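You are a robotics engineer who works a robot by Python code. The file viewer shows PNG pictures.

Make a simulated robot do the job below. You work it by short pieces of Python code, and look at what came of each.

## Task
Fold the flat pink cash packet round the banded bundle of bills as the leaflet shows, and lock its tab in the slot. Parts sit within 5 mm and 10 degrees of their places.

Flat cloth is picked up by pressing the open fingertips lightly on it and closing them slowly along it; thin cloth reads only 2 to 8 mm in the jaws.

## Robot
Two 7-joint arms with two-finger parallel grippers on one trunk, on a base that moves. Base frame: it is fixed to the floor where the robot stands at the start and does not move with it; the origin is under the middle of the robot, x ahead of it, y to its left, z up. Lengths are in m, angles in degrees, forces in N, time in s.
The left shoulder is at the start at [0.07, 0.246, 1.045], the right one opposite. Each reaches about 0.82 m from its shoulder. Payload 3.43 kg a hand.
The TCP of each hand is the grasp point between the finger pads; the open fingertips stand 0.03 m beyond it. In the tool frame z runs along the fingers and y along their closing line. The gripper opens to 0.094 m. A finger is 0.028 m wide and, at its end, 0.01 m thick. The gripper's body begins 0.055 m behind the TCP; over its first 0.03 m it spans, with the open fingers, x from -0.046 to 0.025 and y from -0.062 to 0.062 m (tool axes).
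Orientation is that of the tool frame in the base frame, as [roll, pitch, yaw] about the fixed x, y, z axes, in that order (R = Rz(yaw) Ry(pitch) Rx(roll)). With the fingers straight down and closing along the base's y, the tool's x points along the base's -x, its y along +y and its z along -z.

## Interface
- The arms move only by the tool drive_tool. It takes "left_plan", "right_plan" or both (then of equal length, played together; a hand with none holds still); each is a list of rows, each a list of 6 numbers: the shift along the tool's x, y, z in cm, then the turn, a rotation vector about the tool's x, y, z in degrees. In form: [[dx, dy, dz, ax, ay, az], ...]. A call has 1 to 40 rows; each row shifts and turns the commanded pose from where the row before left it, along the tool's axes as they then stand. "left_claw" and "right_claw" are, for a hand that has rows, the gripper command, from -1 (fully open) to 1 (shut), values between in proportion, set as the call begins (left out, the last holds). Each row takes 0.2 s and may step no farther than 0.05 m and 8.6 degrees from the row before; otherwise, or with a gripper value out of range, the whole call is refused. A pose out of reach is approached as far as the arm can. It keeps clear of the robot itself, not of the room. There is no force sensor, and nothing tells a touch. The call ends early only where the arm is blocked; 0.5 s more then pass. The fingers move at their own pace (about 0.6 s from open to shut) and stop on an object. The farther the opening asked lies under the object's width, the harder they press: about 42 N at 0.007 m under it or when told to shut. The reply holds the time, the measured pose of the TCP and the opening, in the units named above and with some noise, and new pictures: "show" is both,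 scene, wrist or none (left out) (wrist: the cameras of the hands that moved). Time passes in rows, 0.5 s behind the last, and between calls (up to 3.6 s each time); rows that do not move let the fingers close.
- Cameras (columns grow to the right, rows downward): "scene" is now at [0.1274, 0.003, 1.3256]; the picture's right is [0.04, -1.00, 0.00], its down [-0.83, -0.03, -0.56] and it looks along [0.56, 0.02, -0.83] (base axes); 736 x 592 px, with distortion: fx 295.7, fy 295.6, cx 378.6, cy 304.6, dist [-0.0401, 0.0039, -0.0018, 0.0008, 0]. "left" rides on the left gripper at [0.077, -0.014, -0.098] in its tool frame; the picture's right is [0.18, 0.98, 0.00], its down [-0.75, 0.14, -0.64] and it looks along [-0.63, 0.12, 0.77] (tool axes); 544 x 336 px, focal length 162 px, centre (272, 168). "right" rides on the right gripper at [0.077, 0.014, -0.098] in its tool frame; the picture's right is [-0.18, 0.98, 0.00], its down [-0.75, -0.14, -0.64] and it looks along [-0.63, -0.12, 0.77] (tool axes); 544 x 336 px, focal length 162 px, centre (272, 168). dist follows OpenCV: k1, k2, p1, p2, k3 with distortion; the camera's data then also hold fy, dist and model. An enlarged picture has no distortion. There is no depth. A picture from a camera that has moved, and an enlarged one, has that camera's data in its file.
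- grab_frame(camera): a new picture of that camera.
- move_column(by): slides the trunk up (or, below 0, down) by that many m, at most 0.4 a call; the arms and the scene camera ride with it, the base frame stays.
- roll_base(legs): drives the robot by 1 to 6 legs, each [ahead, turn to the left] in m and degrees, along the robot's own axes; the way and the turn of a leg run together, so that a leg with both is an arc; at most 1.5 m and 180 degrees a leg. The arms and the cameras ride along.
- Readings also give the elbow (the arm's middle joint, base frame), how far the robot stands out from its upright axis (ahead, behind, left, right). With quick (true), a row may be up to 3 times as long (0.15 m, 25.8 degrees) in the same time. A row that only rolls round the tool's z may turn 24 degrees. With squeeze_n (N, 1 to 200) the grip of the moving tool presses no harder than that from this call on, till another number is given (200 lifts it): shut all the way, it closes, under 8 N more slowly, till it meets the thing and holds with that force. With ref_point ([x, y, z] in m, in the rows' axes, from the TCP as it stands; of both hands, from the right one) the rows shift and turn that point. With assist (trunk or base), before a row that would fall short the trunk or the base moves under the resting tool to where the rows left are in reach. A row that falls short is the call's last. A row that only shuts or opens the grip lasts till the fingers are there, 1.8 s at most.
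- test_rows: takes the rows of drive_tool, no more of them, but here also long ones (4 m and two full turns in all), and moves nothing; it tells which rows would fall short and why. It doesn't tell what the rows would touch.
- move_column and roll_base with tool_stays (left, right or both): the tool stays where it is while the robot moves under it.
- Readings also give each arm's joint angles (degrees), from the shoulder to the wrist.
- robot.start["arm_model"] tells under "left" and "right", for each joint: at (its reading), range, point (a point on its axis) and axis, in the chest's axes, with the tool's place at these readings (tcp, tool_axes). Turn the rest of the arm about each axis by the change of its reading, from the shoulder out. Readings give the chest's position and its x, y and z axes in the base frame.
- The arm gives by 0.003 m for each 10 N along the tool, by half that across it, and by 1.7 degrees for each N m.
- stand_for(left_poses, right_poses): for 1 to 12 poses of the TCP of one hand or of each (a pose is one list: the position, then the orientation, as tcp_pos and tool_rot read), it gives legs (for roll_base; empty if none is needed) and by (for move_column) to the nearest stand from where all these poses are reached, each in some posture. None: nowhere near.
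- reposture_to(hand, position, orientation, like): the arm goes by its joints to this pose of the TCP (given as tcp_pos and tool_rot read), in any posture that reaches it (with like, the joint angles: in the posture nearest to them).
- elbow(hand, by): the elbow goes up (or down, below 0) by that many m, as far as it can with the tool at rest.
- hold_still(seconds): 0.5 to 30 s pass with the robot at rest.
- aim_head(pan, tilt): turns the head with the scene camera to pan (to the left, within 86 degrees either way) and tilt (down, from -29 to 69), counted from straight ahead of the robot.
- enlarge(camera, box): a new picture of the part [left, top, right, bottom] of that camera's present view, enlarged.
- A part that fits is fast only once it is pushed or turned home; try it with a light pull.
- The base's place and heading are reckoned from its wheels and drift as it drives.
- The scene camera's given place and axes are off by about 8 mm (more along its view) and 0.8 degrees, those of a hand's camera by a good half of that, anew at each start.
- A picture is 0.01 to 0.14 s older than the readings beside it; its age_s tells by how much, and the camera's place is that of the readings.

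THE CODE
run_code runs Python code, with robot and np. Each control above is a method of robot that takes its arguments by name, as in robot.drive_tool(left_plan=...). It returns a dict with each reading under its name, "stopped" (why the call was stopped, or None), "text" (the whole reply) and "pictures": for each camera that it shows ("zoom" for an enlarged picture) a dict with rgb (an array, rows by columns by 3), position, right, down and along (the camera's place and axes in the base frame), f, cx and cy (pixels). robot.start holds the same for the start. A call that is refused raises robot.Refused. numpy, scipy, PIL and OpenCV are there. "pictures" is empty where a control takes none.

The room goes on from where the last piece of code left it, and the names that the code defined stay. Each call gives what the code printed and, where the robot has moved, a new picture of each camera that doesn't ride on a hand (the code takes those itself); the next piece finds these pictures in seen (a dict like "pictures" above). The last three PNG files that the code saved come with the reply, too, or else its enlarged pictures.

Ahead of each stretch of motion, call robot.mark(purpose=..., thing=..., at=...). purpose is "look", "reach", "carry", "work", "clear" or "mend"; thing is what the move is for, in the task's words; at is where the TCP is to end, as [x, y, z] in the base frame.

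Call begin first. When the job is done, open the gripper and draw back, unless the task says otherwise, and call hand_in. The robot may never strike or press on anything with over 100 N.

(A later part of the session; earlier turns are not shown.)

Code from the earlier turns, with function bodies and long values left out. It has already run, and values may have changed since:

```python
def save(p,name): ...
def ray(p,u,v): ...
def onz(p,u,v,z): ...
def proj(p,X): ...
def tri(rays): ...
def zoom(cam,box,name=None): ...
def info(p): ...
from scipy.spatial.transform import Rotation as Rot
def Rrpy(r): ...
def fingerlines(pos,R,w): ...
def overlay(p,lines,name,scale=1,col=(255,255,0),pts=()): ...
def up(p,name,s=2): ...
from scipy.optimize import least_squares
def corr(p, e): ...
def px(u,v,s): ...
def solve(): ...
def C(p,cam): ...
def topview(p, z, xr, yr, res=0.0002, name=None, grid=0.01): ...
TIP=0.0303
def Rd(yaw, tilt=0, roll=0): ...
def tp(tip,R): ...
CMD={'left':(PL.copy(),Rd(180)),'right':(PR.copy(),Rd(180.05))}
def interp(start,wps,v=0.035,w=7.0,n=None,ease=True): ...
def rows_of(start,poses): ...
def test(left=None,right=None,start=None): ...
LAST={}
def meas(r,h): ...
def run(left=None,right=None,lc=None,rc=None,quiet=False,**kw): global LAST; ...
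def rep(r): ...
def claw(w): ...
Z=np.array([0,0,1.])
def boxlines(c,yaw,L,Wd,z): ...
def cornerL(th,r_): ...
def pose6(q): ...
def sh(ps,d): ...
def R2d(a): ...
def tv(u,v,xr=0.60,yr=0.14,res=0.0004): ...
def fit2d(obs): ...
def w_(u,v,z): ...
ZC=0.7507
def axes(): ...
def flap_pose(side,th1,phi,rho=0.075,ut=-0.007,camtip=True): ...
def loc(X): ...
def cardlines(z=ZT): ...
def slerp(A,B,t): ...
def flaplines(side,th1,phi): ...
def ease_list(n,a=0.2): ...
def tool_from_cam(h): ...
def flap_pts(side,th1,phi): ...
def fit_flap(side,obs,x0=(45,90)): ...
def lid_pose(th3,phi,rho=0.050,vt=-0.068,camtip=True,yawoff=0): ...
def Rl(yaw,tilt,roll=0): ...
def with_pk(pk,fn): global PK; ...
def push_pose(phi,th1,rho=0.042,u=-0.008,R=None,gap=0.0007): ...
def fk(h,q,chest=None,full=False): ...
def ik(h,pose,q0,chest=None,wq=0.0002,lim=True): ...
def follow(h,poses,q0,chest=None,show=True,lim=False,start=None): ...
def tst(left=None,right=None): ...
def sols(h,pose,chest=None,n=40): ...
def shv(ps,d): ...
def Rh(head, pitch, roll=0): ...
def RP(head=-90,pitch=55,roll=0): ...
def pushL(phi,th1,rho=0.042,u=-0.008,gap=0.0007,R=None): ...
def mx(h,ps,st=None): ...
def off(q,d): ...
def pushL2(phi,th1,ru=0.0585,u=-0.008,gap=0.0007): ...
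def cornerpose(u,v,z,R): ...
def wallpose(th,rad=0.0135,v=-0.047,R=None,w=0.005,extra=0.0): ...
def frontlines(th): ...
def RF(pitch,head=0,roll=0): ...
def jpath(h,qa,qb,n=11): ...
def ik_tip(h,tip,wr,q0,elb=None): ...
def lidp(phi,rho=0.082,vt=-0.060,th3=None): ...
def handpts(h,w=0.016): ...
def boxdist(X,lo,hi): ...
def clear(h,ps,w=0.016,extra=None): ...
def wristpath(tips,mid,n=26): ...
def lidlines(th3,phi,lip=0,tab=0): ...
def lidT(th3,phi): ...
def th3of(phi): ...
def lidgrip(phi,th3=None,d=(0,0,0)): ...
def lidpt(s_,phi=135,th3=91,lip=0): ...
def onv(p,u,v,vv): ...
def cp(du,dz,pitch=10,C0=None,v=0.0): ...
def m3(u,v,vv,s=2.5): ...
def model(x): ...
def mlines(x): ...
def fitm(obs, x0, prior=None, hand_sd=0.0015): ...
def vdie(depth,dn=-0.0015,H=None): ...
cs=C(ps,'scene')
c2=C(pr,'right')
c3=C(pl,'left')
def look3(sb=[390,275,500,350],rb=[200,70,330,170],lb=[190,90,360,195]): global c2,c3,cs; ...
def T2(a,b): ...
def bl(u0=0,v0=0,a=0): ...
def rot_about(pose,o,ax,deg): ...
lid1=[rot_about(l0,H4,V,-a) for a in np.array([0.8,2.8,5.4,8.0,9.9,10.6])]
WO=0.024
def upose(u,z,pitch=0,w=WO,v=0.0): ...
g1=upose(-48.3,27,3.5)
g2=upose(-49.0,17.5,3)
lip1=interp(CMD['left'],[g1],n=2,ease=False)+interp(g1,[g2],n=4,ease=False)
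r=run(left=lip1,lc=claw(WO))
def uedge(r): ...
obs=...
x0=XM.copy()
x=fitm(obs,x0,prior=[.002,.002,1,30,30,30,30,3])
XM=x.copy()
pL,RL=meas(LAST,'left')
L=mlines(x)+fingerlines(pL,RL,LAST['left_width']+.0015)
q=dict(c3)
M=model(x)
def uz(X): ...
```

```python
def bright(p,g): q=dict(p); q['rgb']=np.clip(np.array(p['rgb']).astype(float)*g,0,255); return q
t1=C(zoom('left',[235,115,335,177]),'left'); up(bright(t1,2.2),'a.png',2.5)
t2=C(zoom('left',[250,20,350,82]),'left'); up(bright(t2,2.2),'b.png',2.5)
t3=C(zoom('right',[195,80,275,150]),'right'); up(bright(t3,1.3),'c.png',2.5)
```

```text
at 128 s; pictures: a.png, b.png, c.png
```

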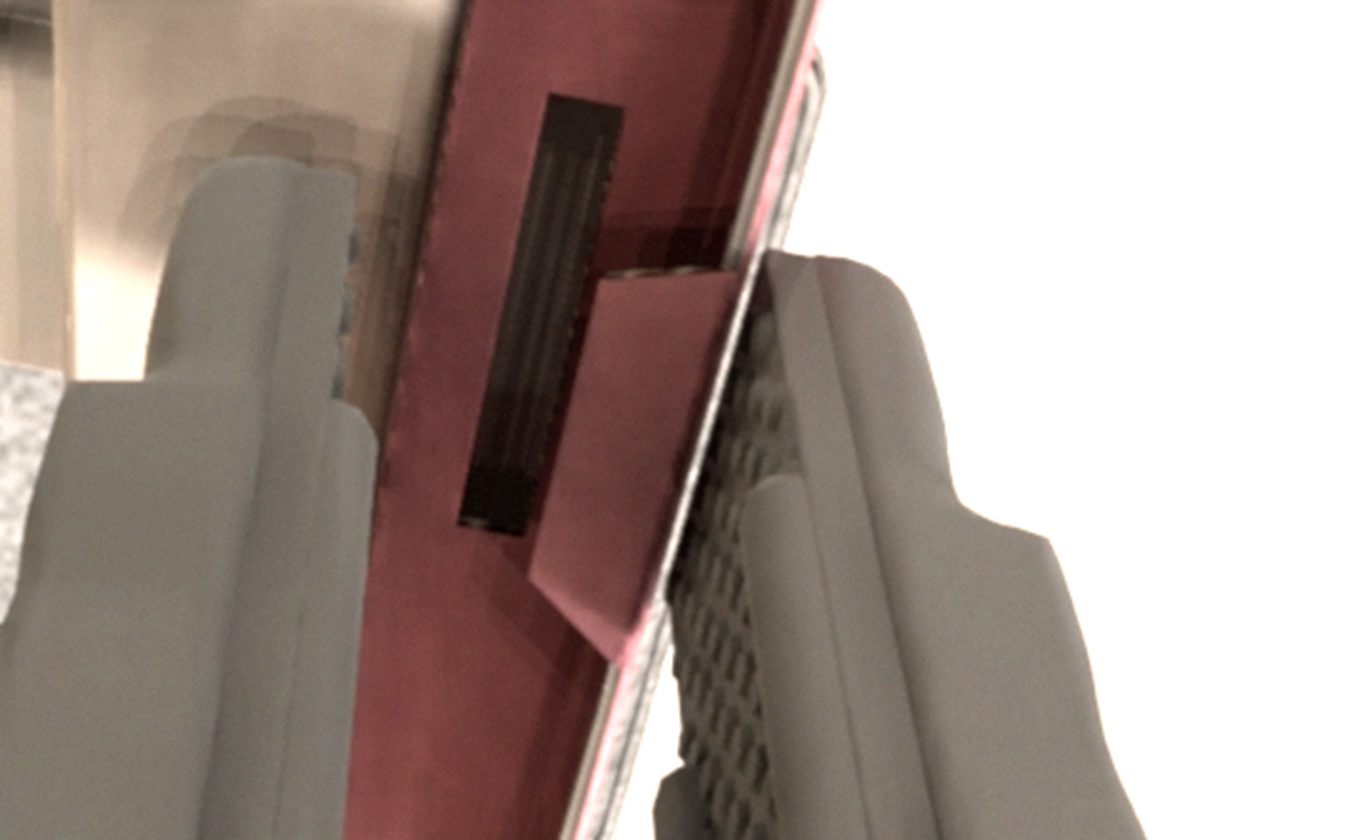

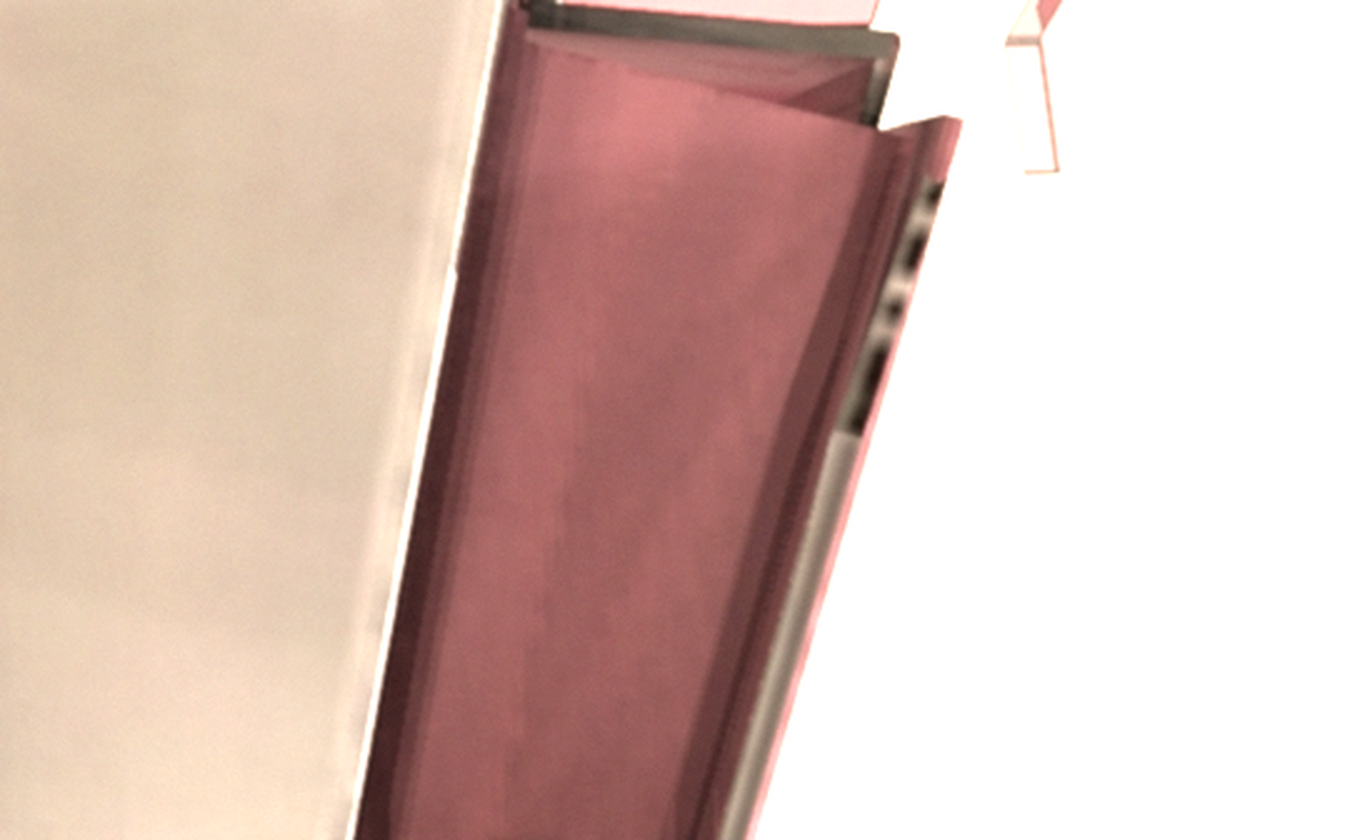

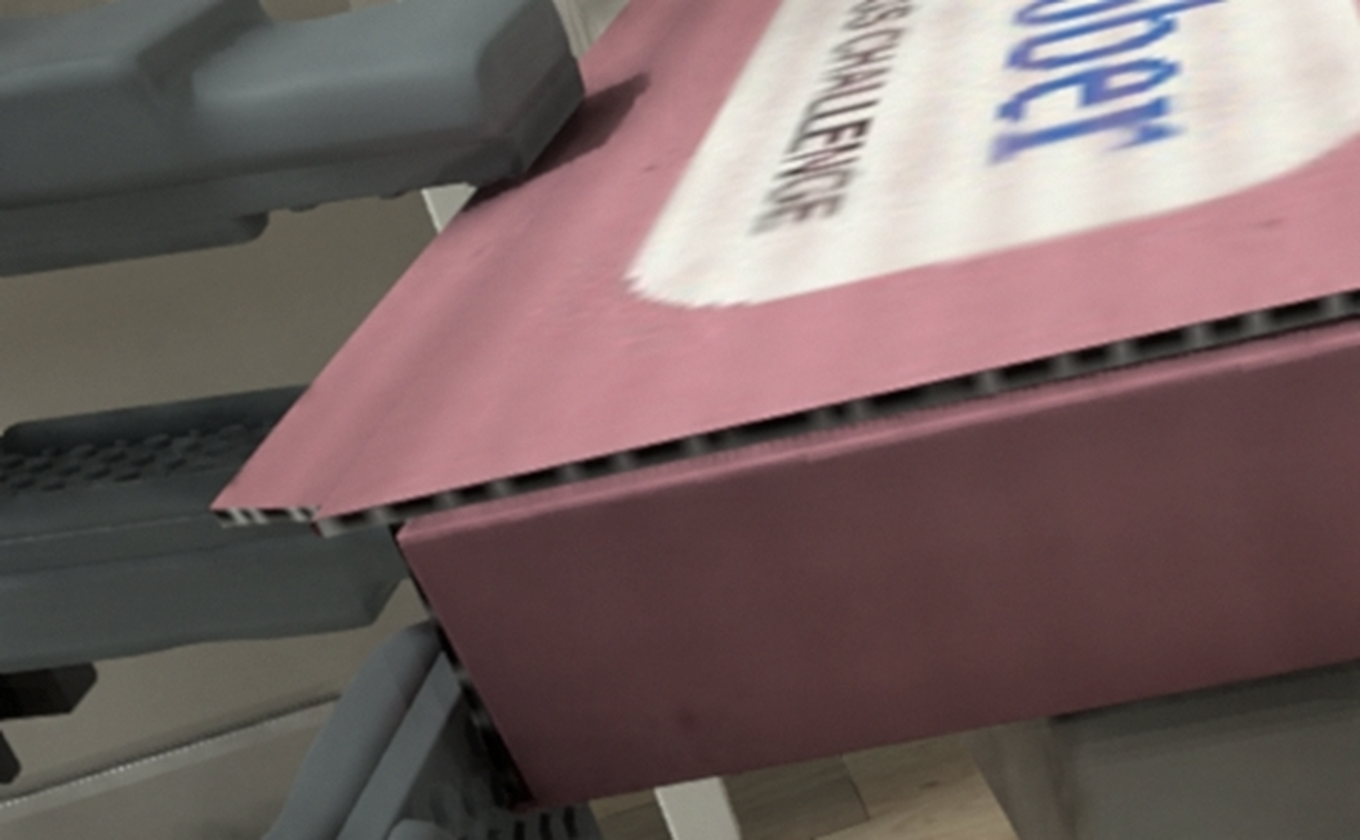

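```python
g3=upose(-51.6,16.3,3)
robot.mark(purpose='work',thing='lip of the cash packet',at=g3[0].round(4).tolist())
r=run(left=interp(CMD['left'],[g3],n=3,ease=False),right=[CMD['right']]*3,squeeze_n=25)
print('upper edge',uedge(r))
def look4():
    global cs,t1,t2,t3,c2
    cs=C(zoom('scene',[390,275,500,350]),'scene')
    t1=C(zoom('left',[235,115,335,177]),'left'); up(bright(t1,2.2),'a.png',2.5)
    c2=C(zoom('right',[170,60,380,230]),'right')
    t3=C(zoom('right',[195,80,275,150]),'right'); up(bright(t3,1.3),'b.png',2.5); up(cs,'c.png',1.5)
look4()
```

```text
left tip [ 0.3355 -0.1055  0.7566] err mm [1.4 0.7 2.3] deg [ 0.2 -0.6 -0.1] w 0.0253 q [82.8, -6.4, 45.7, 104.8, -149.1, -123.0, 82.5]
right tip [ 0.3595 -0.1905  0.7439] err mm [-2.2 -3.  -1.1] deg [-0.2 -0.6 -0.2] w 0.08 q [67.7, 67.8, 65.8, 93.5, 44.1, -64.7, 49.9]
t 129.1 chest [-0.1123, -0.0007, 1.0419]
upper edge [-50.6   1.   19.3]
at 129 s; pictures: scene, a.png, b.png, c.png
```

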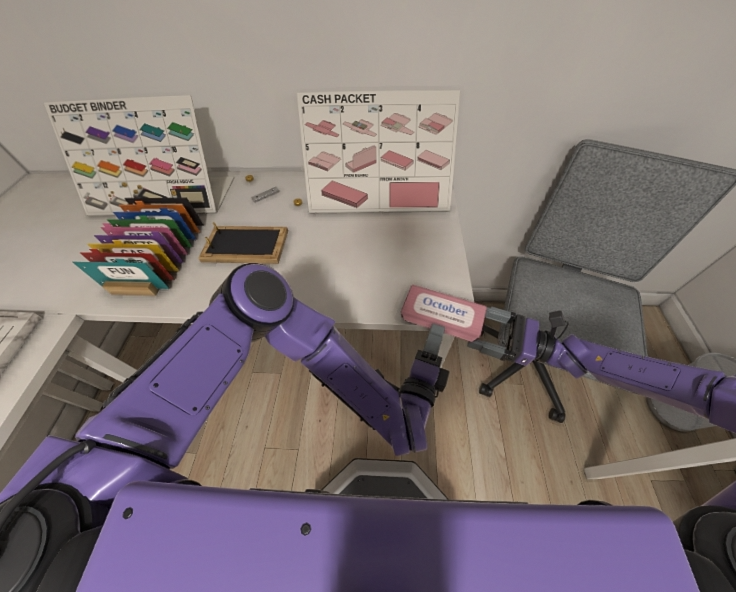

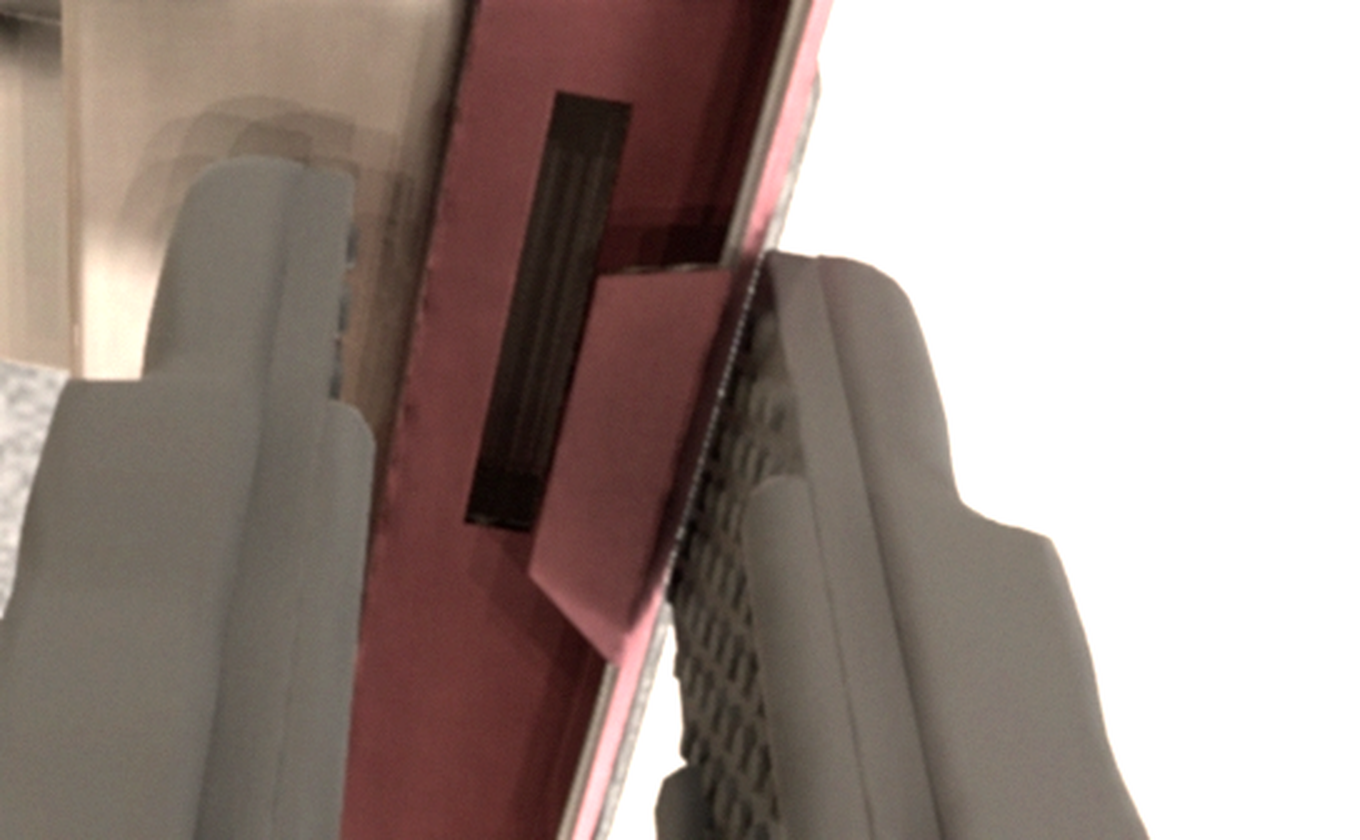

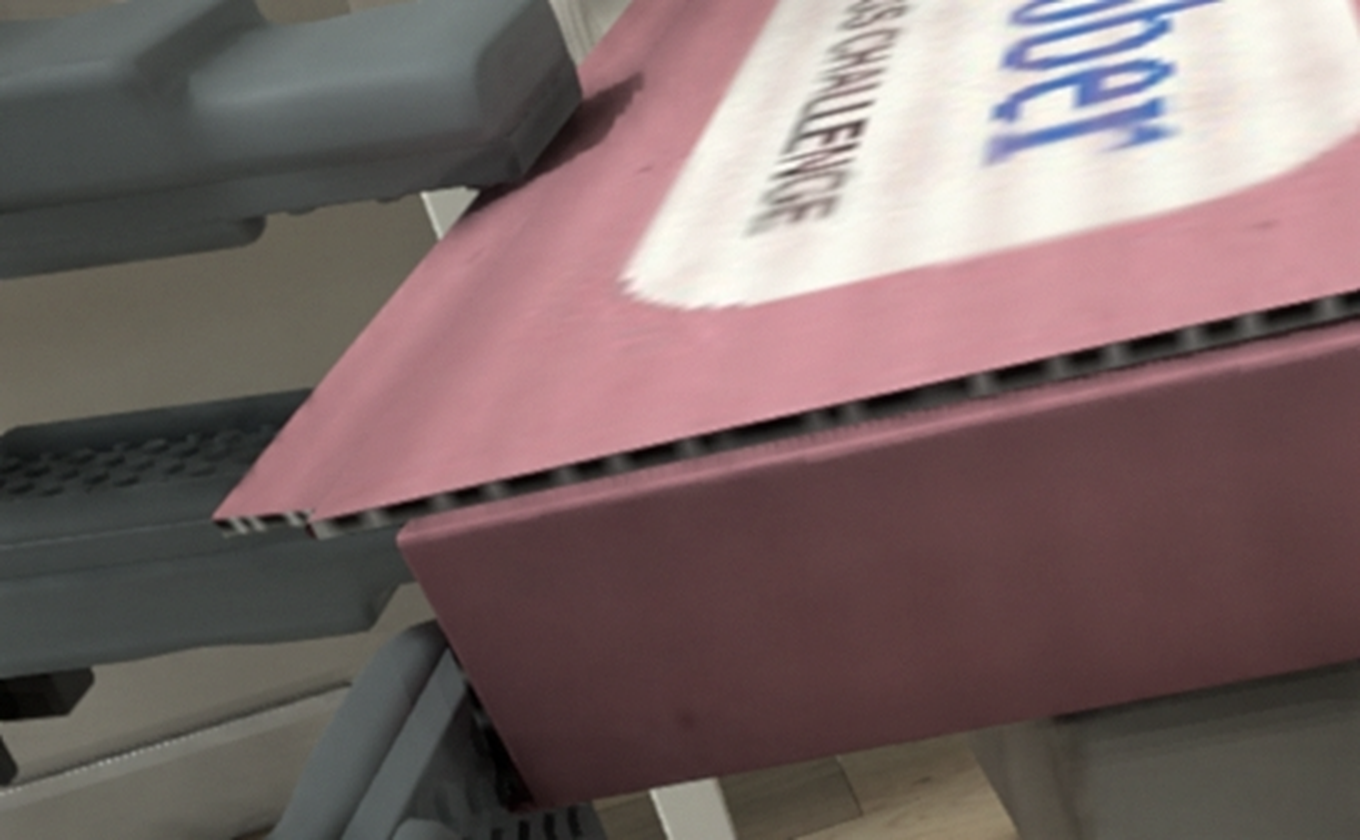

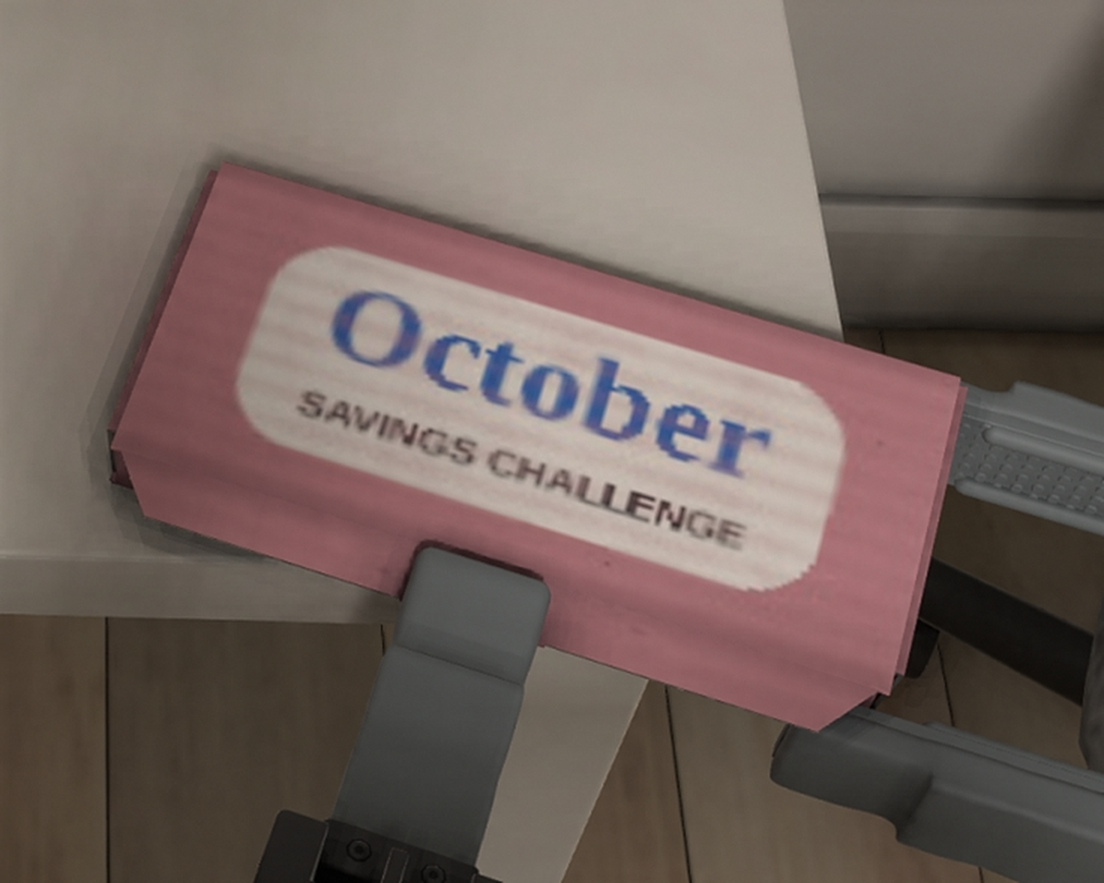

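```python
def model2(x):
    # cx,cy,yaw,th3,phi,lip,tab,wall,dz,tiltV,tiltU ; returns f(name) with optional side suffix (+ outer, - inner)
    a=np.radians(x[2]); U=np.array([np.cos(a),np.sin(a),0]); V=np.array([-np.sin(a),np.cos(a),0])
    Q=Rot.from_rotvec(np.radians(x[9])*V+np.radians(x[10])*U).as_matrix(); U=Q@U; V=Q@V; W=Q@Z; c=np.array([x[0],x[1],ZC+x[8]])
    f=lambda t:np.cos(np.radians(t))*U+np.sin(np.radians(t))*W
    aL=x[4]+x[5]; aT=aL+x[6]; aW=180-x[7]
    H3=c+0.0397*U; H4=H3+0.022*f(x[3]); H5=H4+0.082*f(x[4]); H6=H5+0.013*f(aL); T=H6+0.008*f(aT); F=c-0.0397*U
    D={'H3':(H3,.086,x[3]-90),'H4':(H4,.086,x[4]-90),'H5':(H5,.086,x[4]-90),'lip':(H6,.074,aL-90),'H6':(H6,.016,aT-90),'tab':(T,.012,aT-90),
       'F':(F,.0865,aW+90),'wall':(F+.0197*f(aW),.085,aW+90),'slotT':(F+.011*f(aW),.018,aW+90),'slotB':(F+.0055*f(aW),.018,aW+90)}
    M={}
    for k,(P,h,n) in D.items():
        for s_,nm in((1,'L'),(-1,'R'),(0,'C')):
            for t,sf in((0,''),(1,'+'),(-1,'-')): M[k+nm+sf]=P+s_*h*V+t*0.0007*f(n)
    return M
def fit2(obs,lobs,x0,ps,sd=0.0008):
    cams=['scene','right','left']; x0=np.array(x0,float); ps=np.array(ps,float)
    def f(z):
        M=model2(z[:11]); r=list((z[:11]-x0)/ps)+list(z[11:]/sd)
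        sh=lambda c:z[11+3*cams.index(c):14+3*cams.index(c)]
        for n,c,p,u,v in obs:
            X=M[n]+sh(c); r+=list((proj(p,X)-[u,v])/p['f']*np.linalg.norm(X-p['position'])/(0.0005 if c=='scene' else 0.0003))
        for n,sf,c,p,u,v in lobs:
            A=M[n+'L'+sf]+sh(c); B=M[n+'R'+sf]+sh(c); o,d=ray(p,u,v); nn=np.cross(B-A,d); r.append((A-o)@nn/np.linalg.norm(nn)/0.0002)
        return np.array(r)
    s=least_squares(f,np.r_[x0,np.zeros(9)],x_scale=np.r_[.001,.001,np.ones(6),.001,1,1,np.full(9,.001)])
    print('fit',s.x[:2].round(4),'yaw,th3,phi,lip,tab,wall',s.x[2:8].round(1),'dz',round(s.x[8]*1000,1),'tilt',s.x[9:11].round(1),'shifts',(s.x[11:]*1000).round(1)); print('res',s.fun[20:].round(1))
    M=model2(s.x[:11])
    for n in ['H4C','H5C','H6C','tabC','wallC','slotTC+','slotBC+','FC']: print(n,uz(M[n])[[0,2]],end='; ')
    print(); return s.x[:11]
def O(c,p,s,L): return [(n,c,p,*px(u,v,s)) for n,u,v in L]
def OL(c,p,s,L): return [(n,sf,c,p,*px(u,v,s)) for n,sf,u,v in L]
obs=O('scene',cs,1.5,[('H4L+',222,163),('H4R+',961,377),('H5L+',113,449),('lipL+',143,516),('lipR+',817,731),('H5R+',890,694),('FL',111,481)])
obs+=O('right',t3,2.5,[('lipR+',214,517),('lipR-',222,533),('H5R+',312,513),('H5R-',319,538),('FR',522,806)])+O('right',c2,2.5,[('H4R+',902,188),('H3R',913,340)])
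obs+=O('left',t1,2.5,[('slotBL+',557,92),('slotTL+',633,103),('slotBR+',464,521),('slotTR+',530,531),('tabL+',597,277),('tabR+',528,573),('H6L+',730,270),('H6R+',620,660)])
lobs=OL('left',t1,2.5,[('lip','-',793,0),('lip','+',812,0),('H5','+',833,0),('lip','-',560,838)])+OL('right',t3,2.5,[('lip','+',440,240)])
X2=fit2(obs,lobs,list(XM)+[0,0,0],[.002,.002,1,30,30,30,30,4,.002,2,2])
print(uedge(LAST))
```

```text
fit [ 0.3833 -0.1228] yaw,th3,phi,lip,tab,wall [-18.5  94.1 180.7  11.9  98.5  89.5] dz 0.3 tilt [-2.   0.1] shifts [-0.5  0.1 -0.4  0.7  0.7  1.1 -0.1 -0.9 -0.6]
res [ 0.2  0.2 -0.1  0.2 -0.8 -0.6  0.4  0.8  0.3  0.2  0.3 -1.1 -0.2 -0.2
 -0.8 -0.6  0.8 -0.1 -0.2  0.8  0.7 -0.1 -1.1  0.5 -0.5 -0.1  0.7  0.1
 -0.7 -1.2  0.2  0.2 -0.1 -0.4  0.8  0.6  0.2  0.2  0.   0.2 -0.8 -0.6
 -0.7  0.3 -0.6  1.1  0.3  0.3  0.2]
H4C [37.  23.5]; H5C [-44.9  19.7]; H6C [-57.5  16.5]; tabC [-54.4   9.1]; wallC [-40.9  18.6]; slotTC+ [-41.2   9.9]; slotBC+ [-41.    4.4]; FC [-40.   -1.1]; 
[-50.6   1.   19.3]
at 129 s; pictures: none, as the robot has not moved
```

```python
g4=upose(-51.6,11.0,3)
robot.mark(purpose='work',thing='lip of the cash packet',at=g4[0].round(4).tolist())
r=run(left=interp(CMD['left'],[g4],n=4,ease=False))
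print('upper edge',uedge(r)); look4()
```

```text
left tip [ 0.3335 -0.1071  0.7503] err mm [-0.6 -0.9  1.3] deg [ 0.2 -0.4 -0.1] w 0.025 q [81.7, -6.8, 45.2, 104.0, -149.3, -123.2, 82.9]
right tip [ 0.3599 -0.1903  0.7439] err mm [-1.7 -2.8 -1.1] deg [-0.3 -0.4 -0.3] w 0.08 q [67.8, 67.8, 65.8, 93.5, 44.1, -64.6, 50.0]
t 130.4 chest [-0.1123, -0.0009, 1.0415]
upper edge [-52.   -1.1  12.8]
at 130 s; pictures: scene, a.png, b.png, c.png
```

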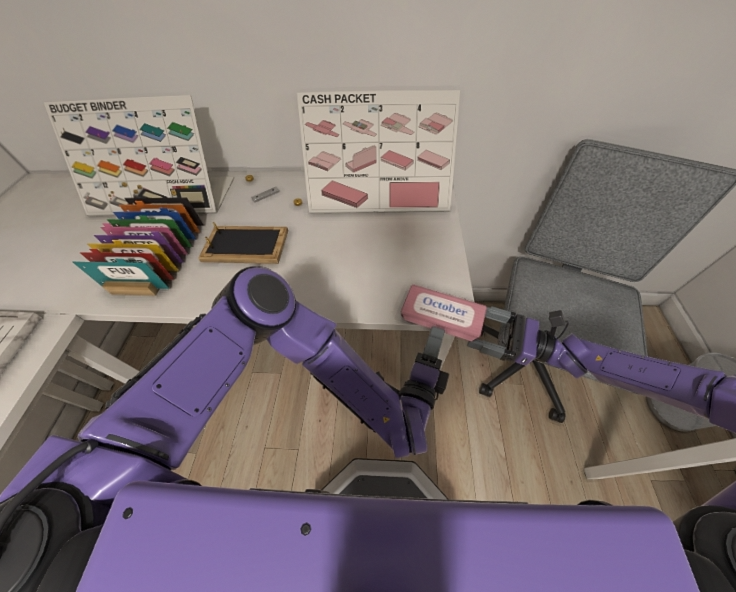

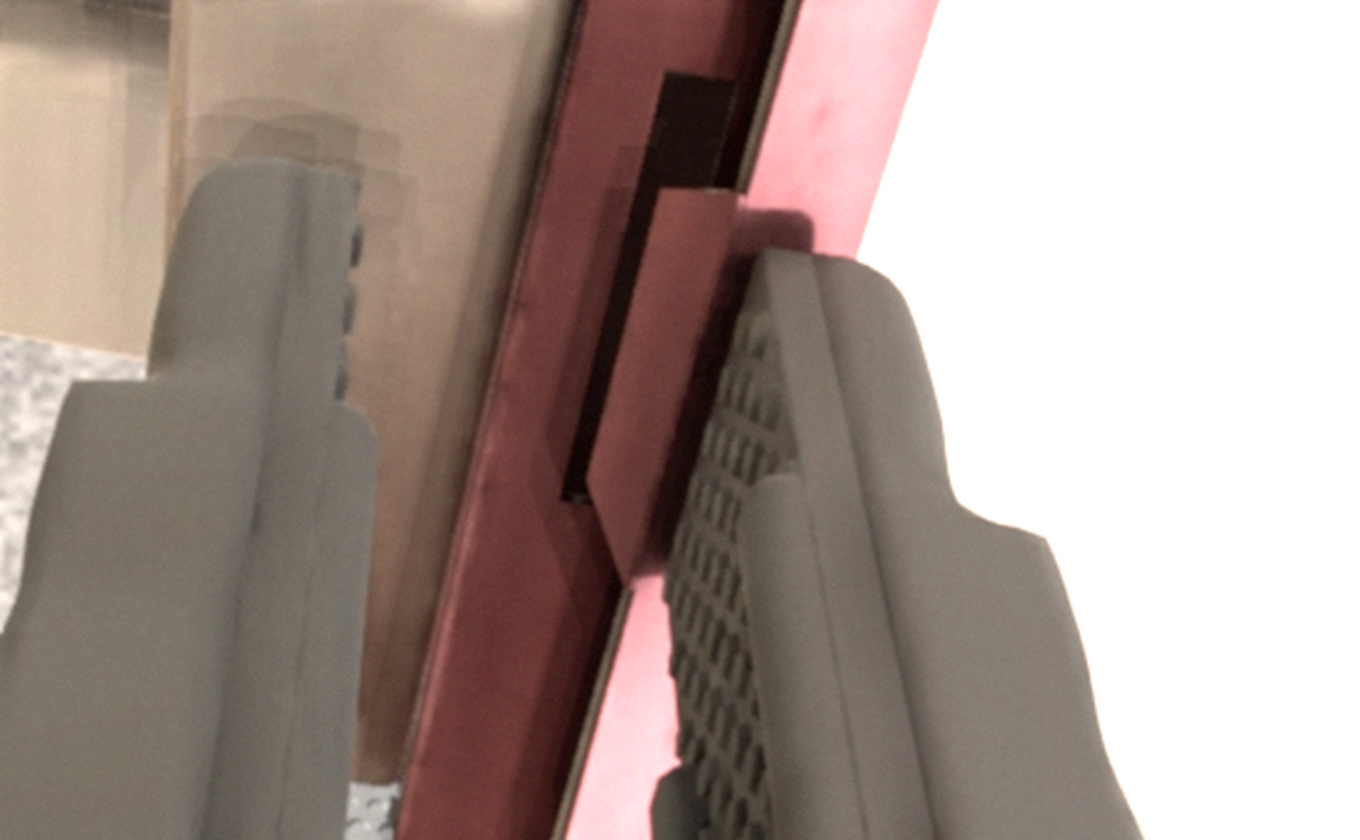

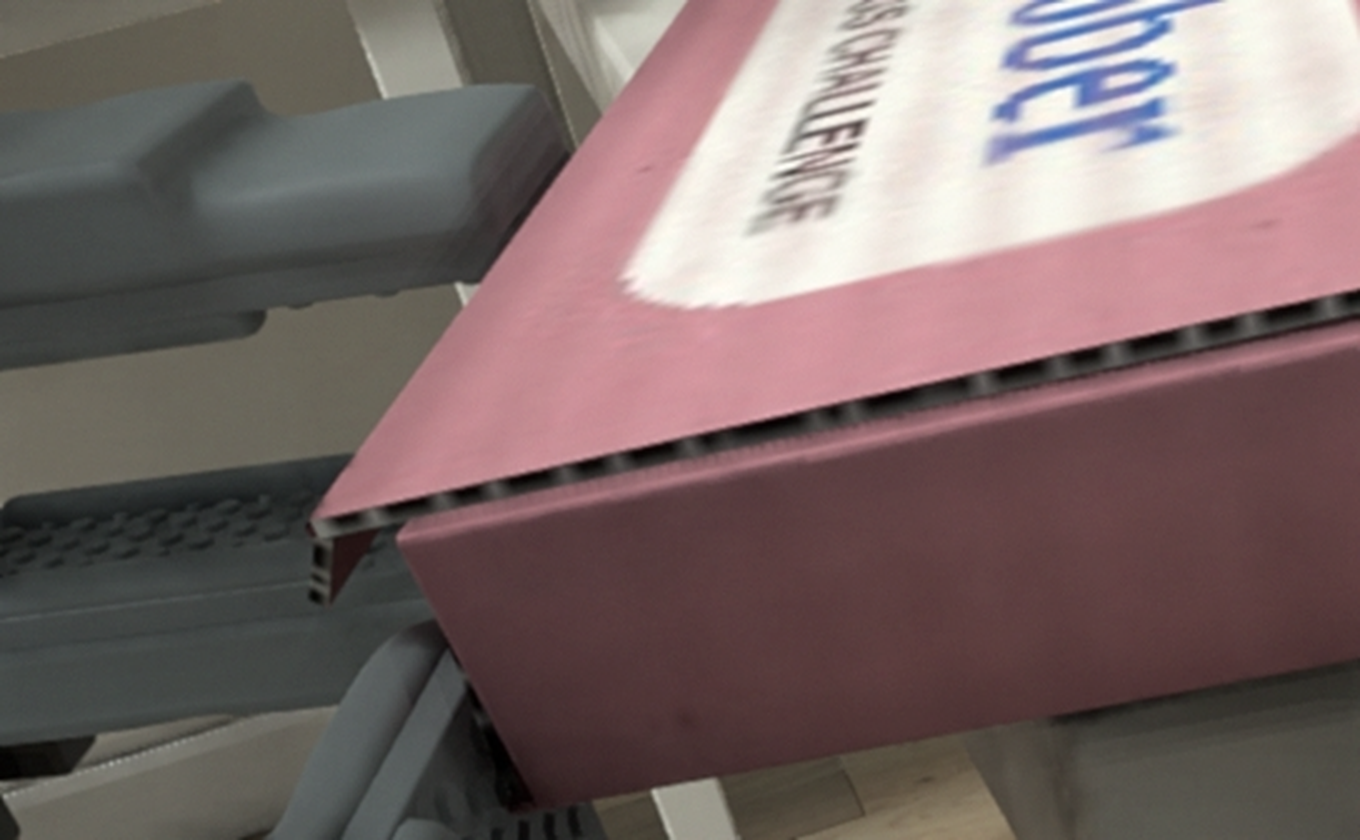

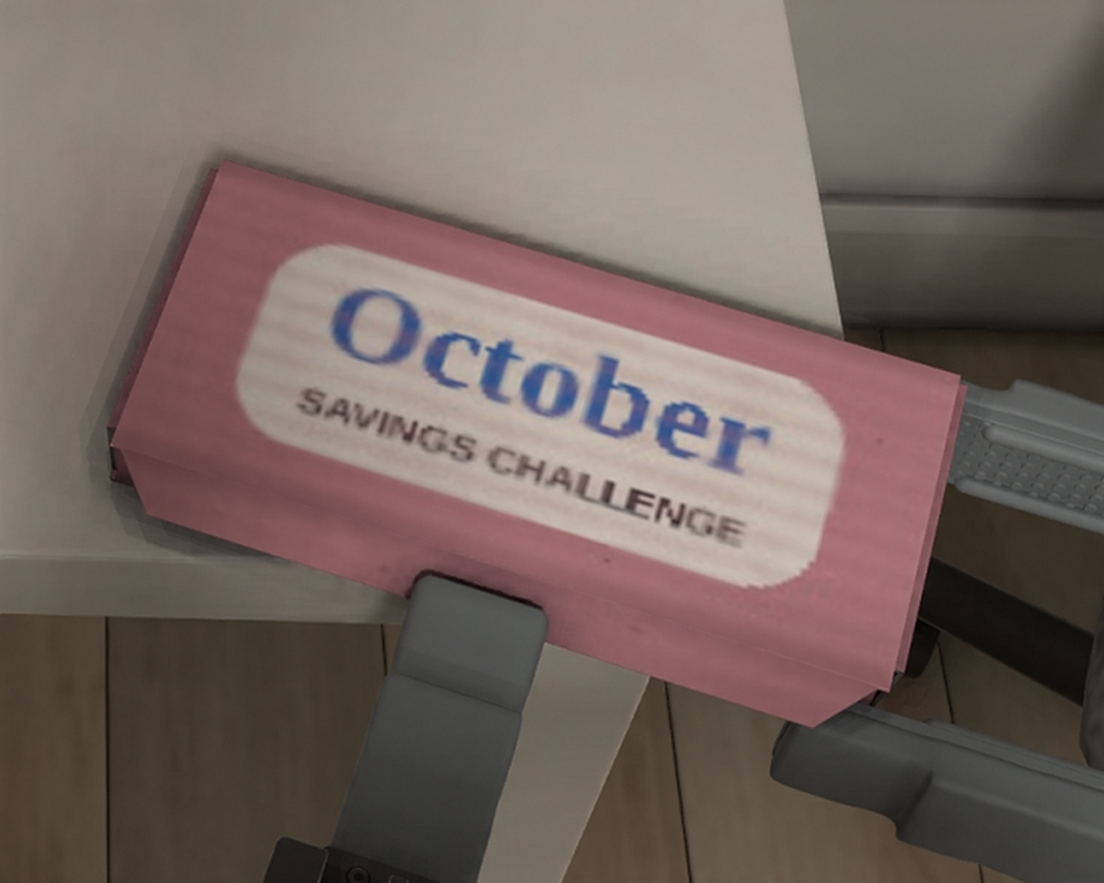

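```python
obs=O('scene',cs,1.5,[('H4L+',222,160),('H4R+',961,375),('H5L+',113,447),('lipL+',146,512),('lipR+',813,727),('H5R+',890,692),('FL',111,480)])
obs+=O('right',t3,2.5,[('lipR+',309,600),('lipR-',328,604),('H5R+',312,513),('H5R-',319,538),('FR',522,806)])
obs+=O('left',t1,2.5,[('slotBL+',665,72),('slotTL+',737,82),('slotBR+',561,499),('tabL+',660,189),('tabR+',587,484),('H6L+',737,193),('H6R+',625,585)])
lobs=OL('left',t1,2.5,[('lip','-',785,0),('lip','+',799,0),('H5','+',938,0),('lip','+',565,838)])
x0=X2.copy(); x0[5]=45
X2=fit2(obs,lobs,x0,[.001,.001,1,30,30,30,30,3,.001,1,1])
print(uedge(LAST))
```

```text
fit [ 0.3838 -0.1229] yaw,th3,phi,lip,tab,wall [-18.5  94.2 180.7  46.7 103.3  90.1] dz 0.7 tilt [-1.9  0.1] shifts [-0.6  0.4 -0.5  0.6  0.3  1.2  0.3 -0.8 -0.5]
res [ 0.3  0.3  0.1 -0.  -0.8 -1.1  0.5  2.2  0.   0.7  0.3 -1.4 -0.1 -1.2
  0.  -0.5  0.3  0.8 -0.3  0.6  0.6 -0.2 -0.8 -0.1 -0.7 -1.2  0.9  0.4
 -1.   0.3 -0.1 -0.2 -0.1 -0.9 -1.5 -0.1 -0.6  0.7 -0.4  0.8  0.8  1.2]
H4C [37.5 23.9]; H5C [-44.4  20.2]; H6C [-52.9  10.3]; tabC [-45.8   6.7]; wallC [-40.1  19.1]; slotTC+ [-40.6  10.3]; slotBC+ [-40.4   4.8]; FC [-39.5  -0.6]; 
[-52.   -1.1  12.8]
at 130 s; pictures: none, as the robot has not moved
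```

```python
g5=upose(-45.3,10.2,3)
robot.mark(purpose='work',thing='tab into the slot',at=g5[0].round(4).tolist())
r=run(left=interp(CMD['left'],[g5],n=4,ease=False))
print('upper edge',uedge(r)); look4()
```

```text
left tip [ 0.338  -0.1086  0.7484] err mm [-2.1 -0.4  0.2] deg [ 0.2 -0.1 -0.2] w 0.0245 q [82.3, -7.2, 44.8, 103.2, -149.4, -121.5, 82.6]
right tip [ 0.3618 -0.1892  0.7437] err mm [ 0.1 -1.6 -1.3] deg [-0.2 -0.3 -0.6] w 0.0803 q [67.6, 67.9, 65.9, 93.6, 44.4, -64.3, 49.8]
t 131.5 chest [-0.1121, -0.001, 1.0416]
upper edge [-47.2  -1.1  10.7]
at 132 s; pictures: scene, a.png, b.png, c.png
```

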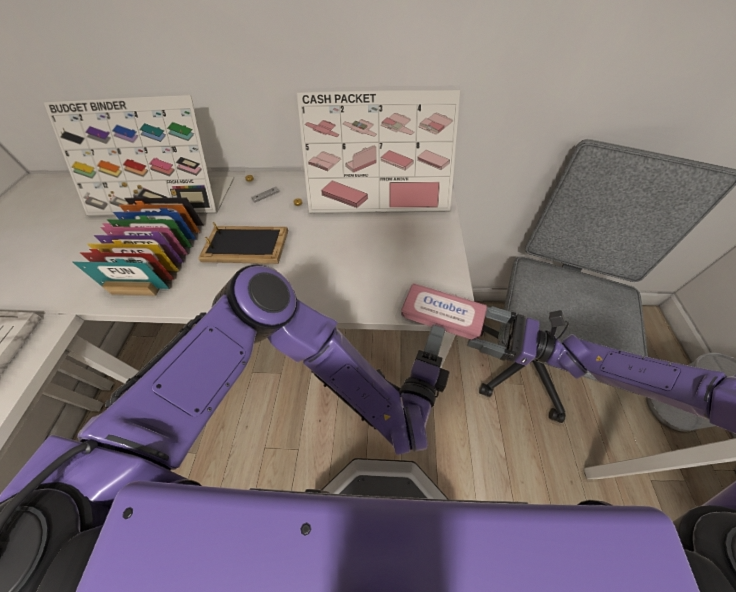

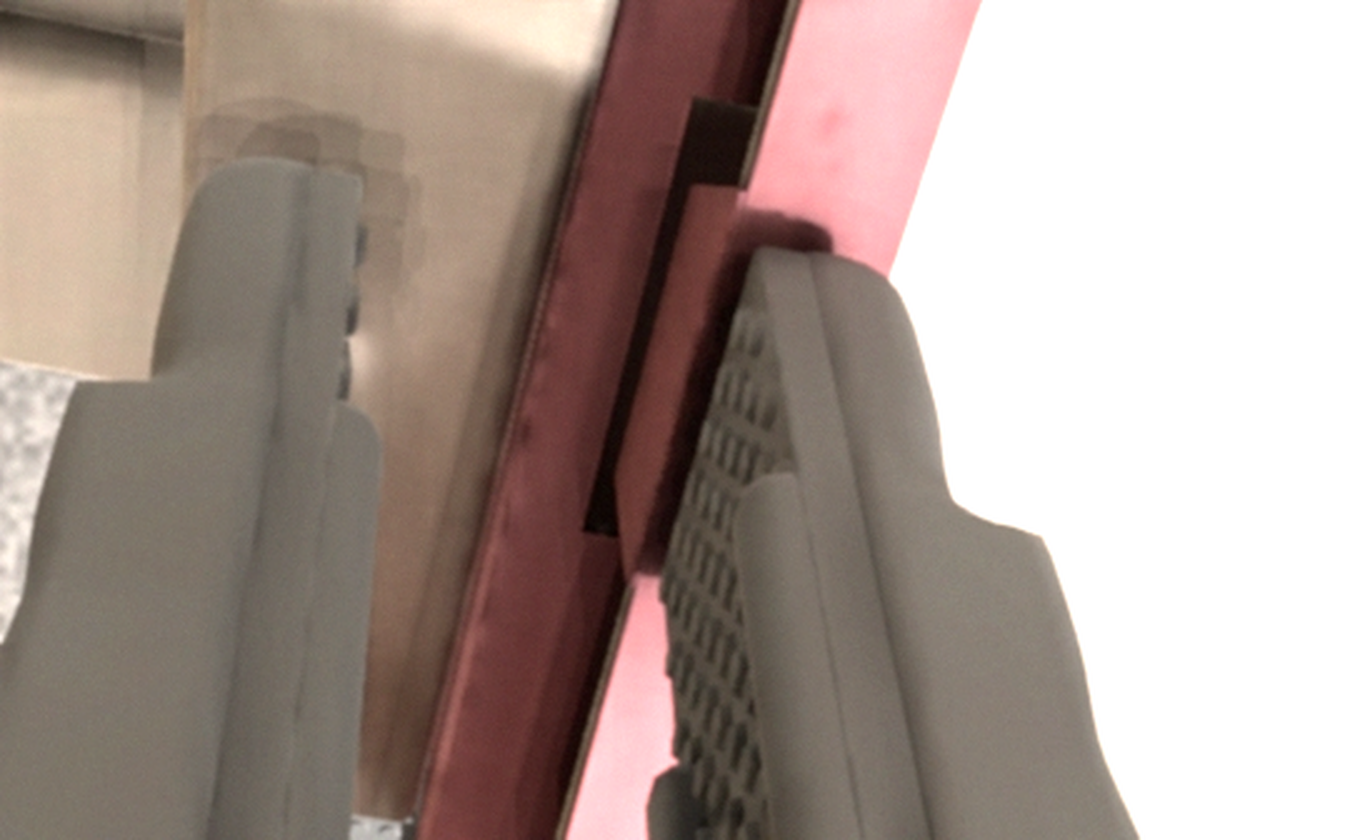

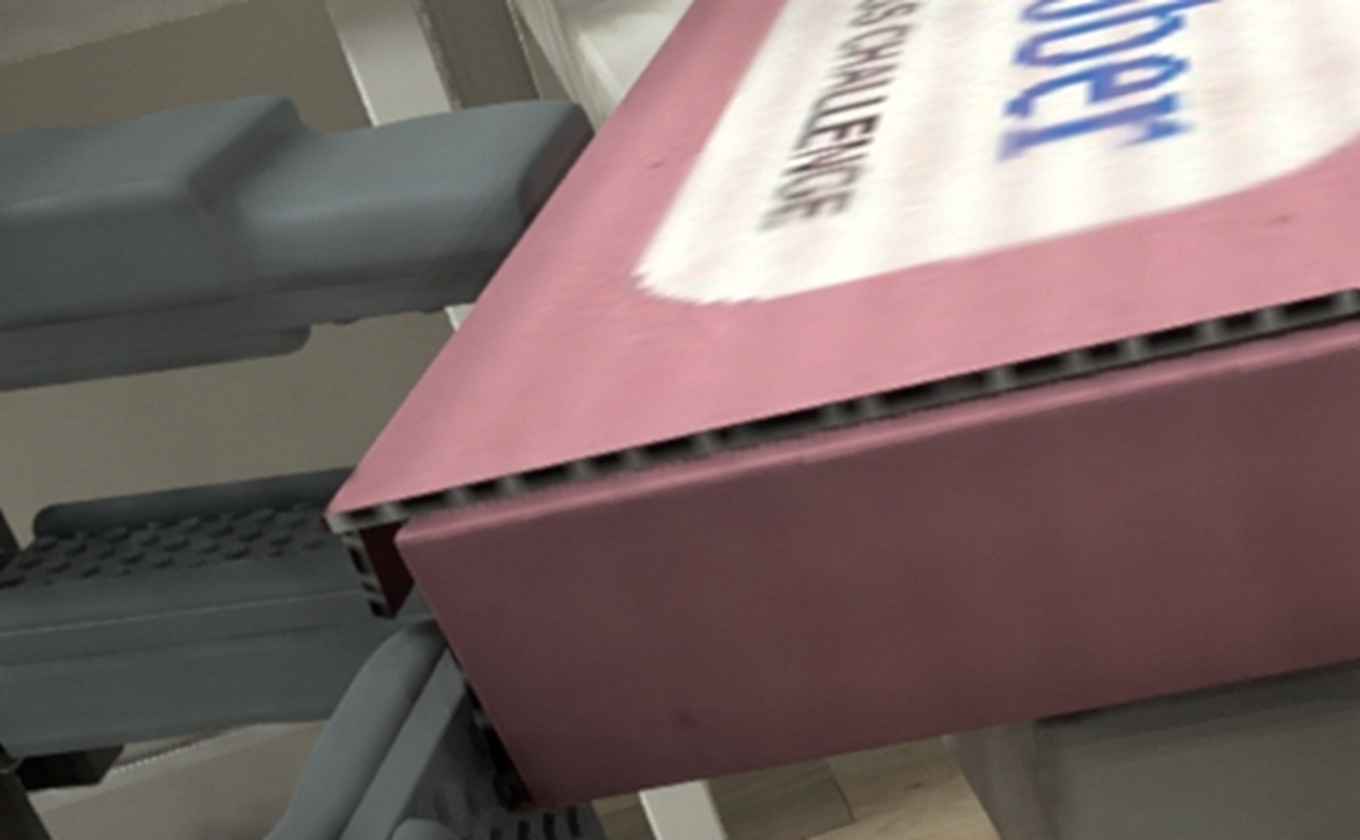

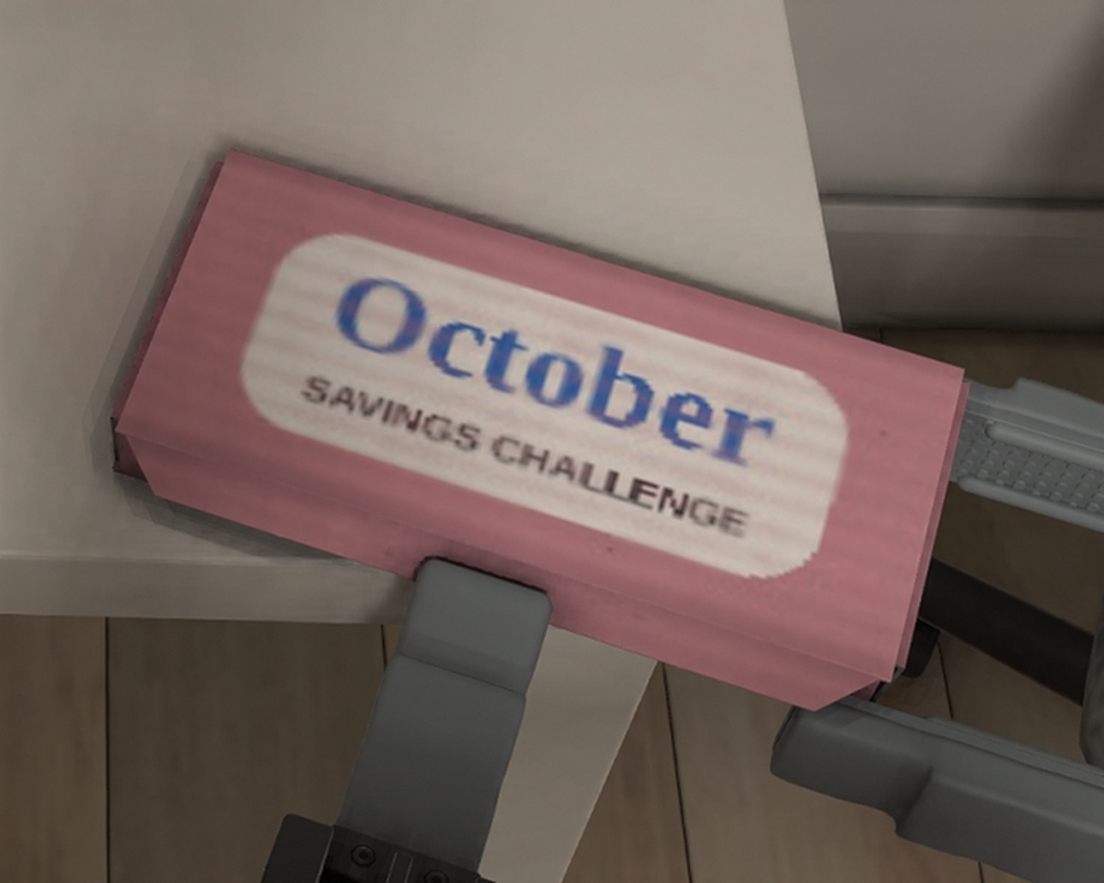

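```python
obs=O('scene',cs,1.5,[('H4L+',229,150),('H4R+',964,369),('H5L+',118,431),('lipL+',154,494),('lipR+',815,710),('H5R+',893,681),('FL',115,471)])
obs+=O('right',t3,2.5,[('lipR+',373,612),('lipR-',393,616),('H5R+',326,510),('H5R-',334,534),('FR',522,806)])
obs+=O('left',t1,2.5,[('slotBL+',693,97),('slotBR+',583,531),('tabL+',691,184),('tabR+',616,468),('H6L+',740,190),('H6R+',630,583)])
lobs=OL('left',t1,2.5,[('lip','-',789,0),('lip','+',799,0),('H5','+',981,0),('lip','+',566,838)])
x0=X2.copy(); x0[5]=62
X2=fit2(obs,lobs,x0,[.002,.002,1,30,30,30,30,3,.001,1,1])
print(uedge(LAST))
```

```text
fit [ 0.3858 -0.1233] yaw,th3,phi,lip,tab,wall [-18.9  91.3 180.6  62.7 102.3  89.2] dz 0.3 tilt [-1.6  0.2] shifts [-0.6 -0.1 -0.5  0.8  0.5  1.   0.2 -0.4 -0.8]
res [ 0.2  0.1  0.3 -0.4 -0.7 -0.2  0.6  1.6  0.   0.6 -0.1 -1.  -0.4 -1.2
  0.1  0.4  0.3  0.6 -0.1 -0.1  0.5 -0.7 -1.   0.4 -0.2 -0.4 -0.2 -0.4
 -0.1  0.1 -0.1  1.3 -1.6 -0.7 -1.1 -0.9 -0.1  0.8  0.9  0.8]
H4C [40.7 23.4]; H5C [-41.2  20.3]; H6C [-46.8   8.5]; tabC [-39.    6.7]; wallC [-38.4  18.9]; slotTC+ [-38.7  10.2]; slotBC+ [-38.5   4.7]; FC [-37.6  -0.7]; 
[-47.2  -1.1  10.7]
at 132 s; pictures: none, as the robot has not moved
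```

```python
g6=upose(-38.3,9.3,3)
robot.mark(purpose='work',thing='tab into the slot',at=g6[0].round(4).tolist())
r=run(left=interp(CMD['left'],[g6],n=5,ease=False))
print('upper edge',uedge(r)); look4()
```

```text
left tip [ 0.3439 -0.1107  0.7469] err mm [-2.9 -0.3 -0.4] deg [ 0.2 -0.2 -0.3] w 0.0245 q [82.9, -7.8, 44.5, 102.1, -149.6, -119.8, 82.5]
right tip [ 0.3625 -0.1912  0.7439] err mm [ 0.8 -3.7 -1.1] deg [-0.1 -0.2 -1. ] w 0.0804 q [67.6, 68.0, 65.9, 93.6, 44.6, -64.1, 49.7]
t 132.9 chest [-0.1121, -0.001, 1.0416]
upper edge [-41.   -1.2   9.2]
at 133 s; pictures: scene, a.png, b.png, c.png
```

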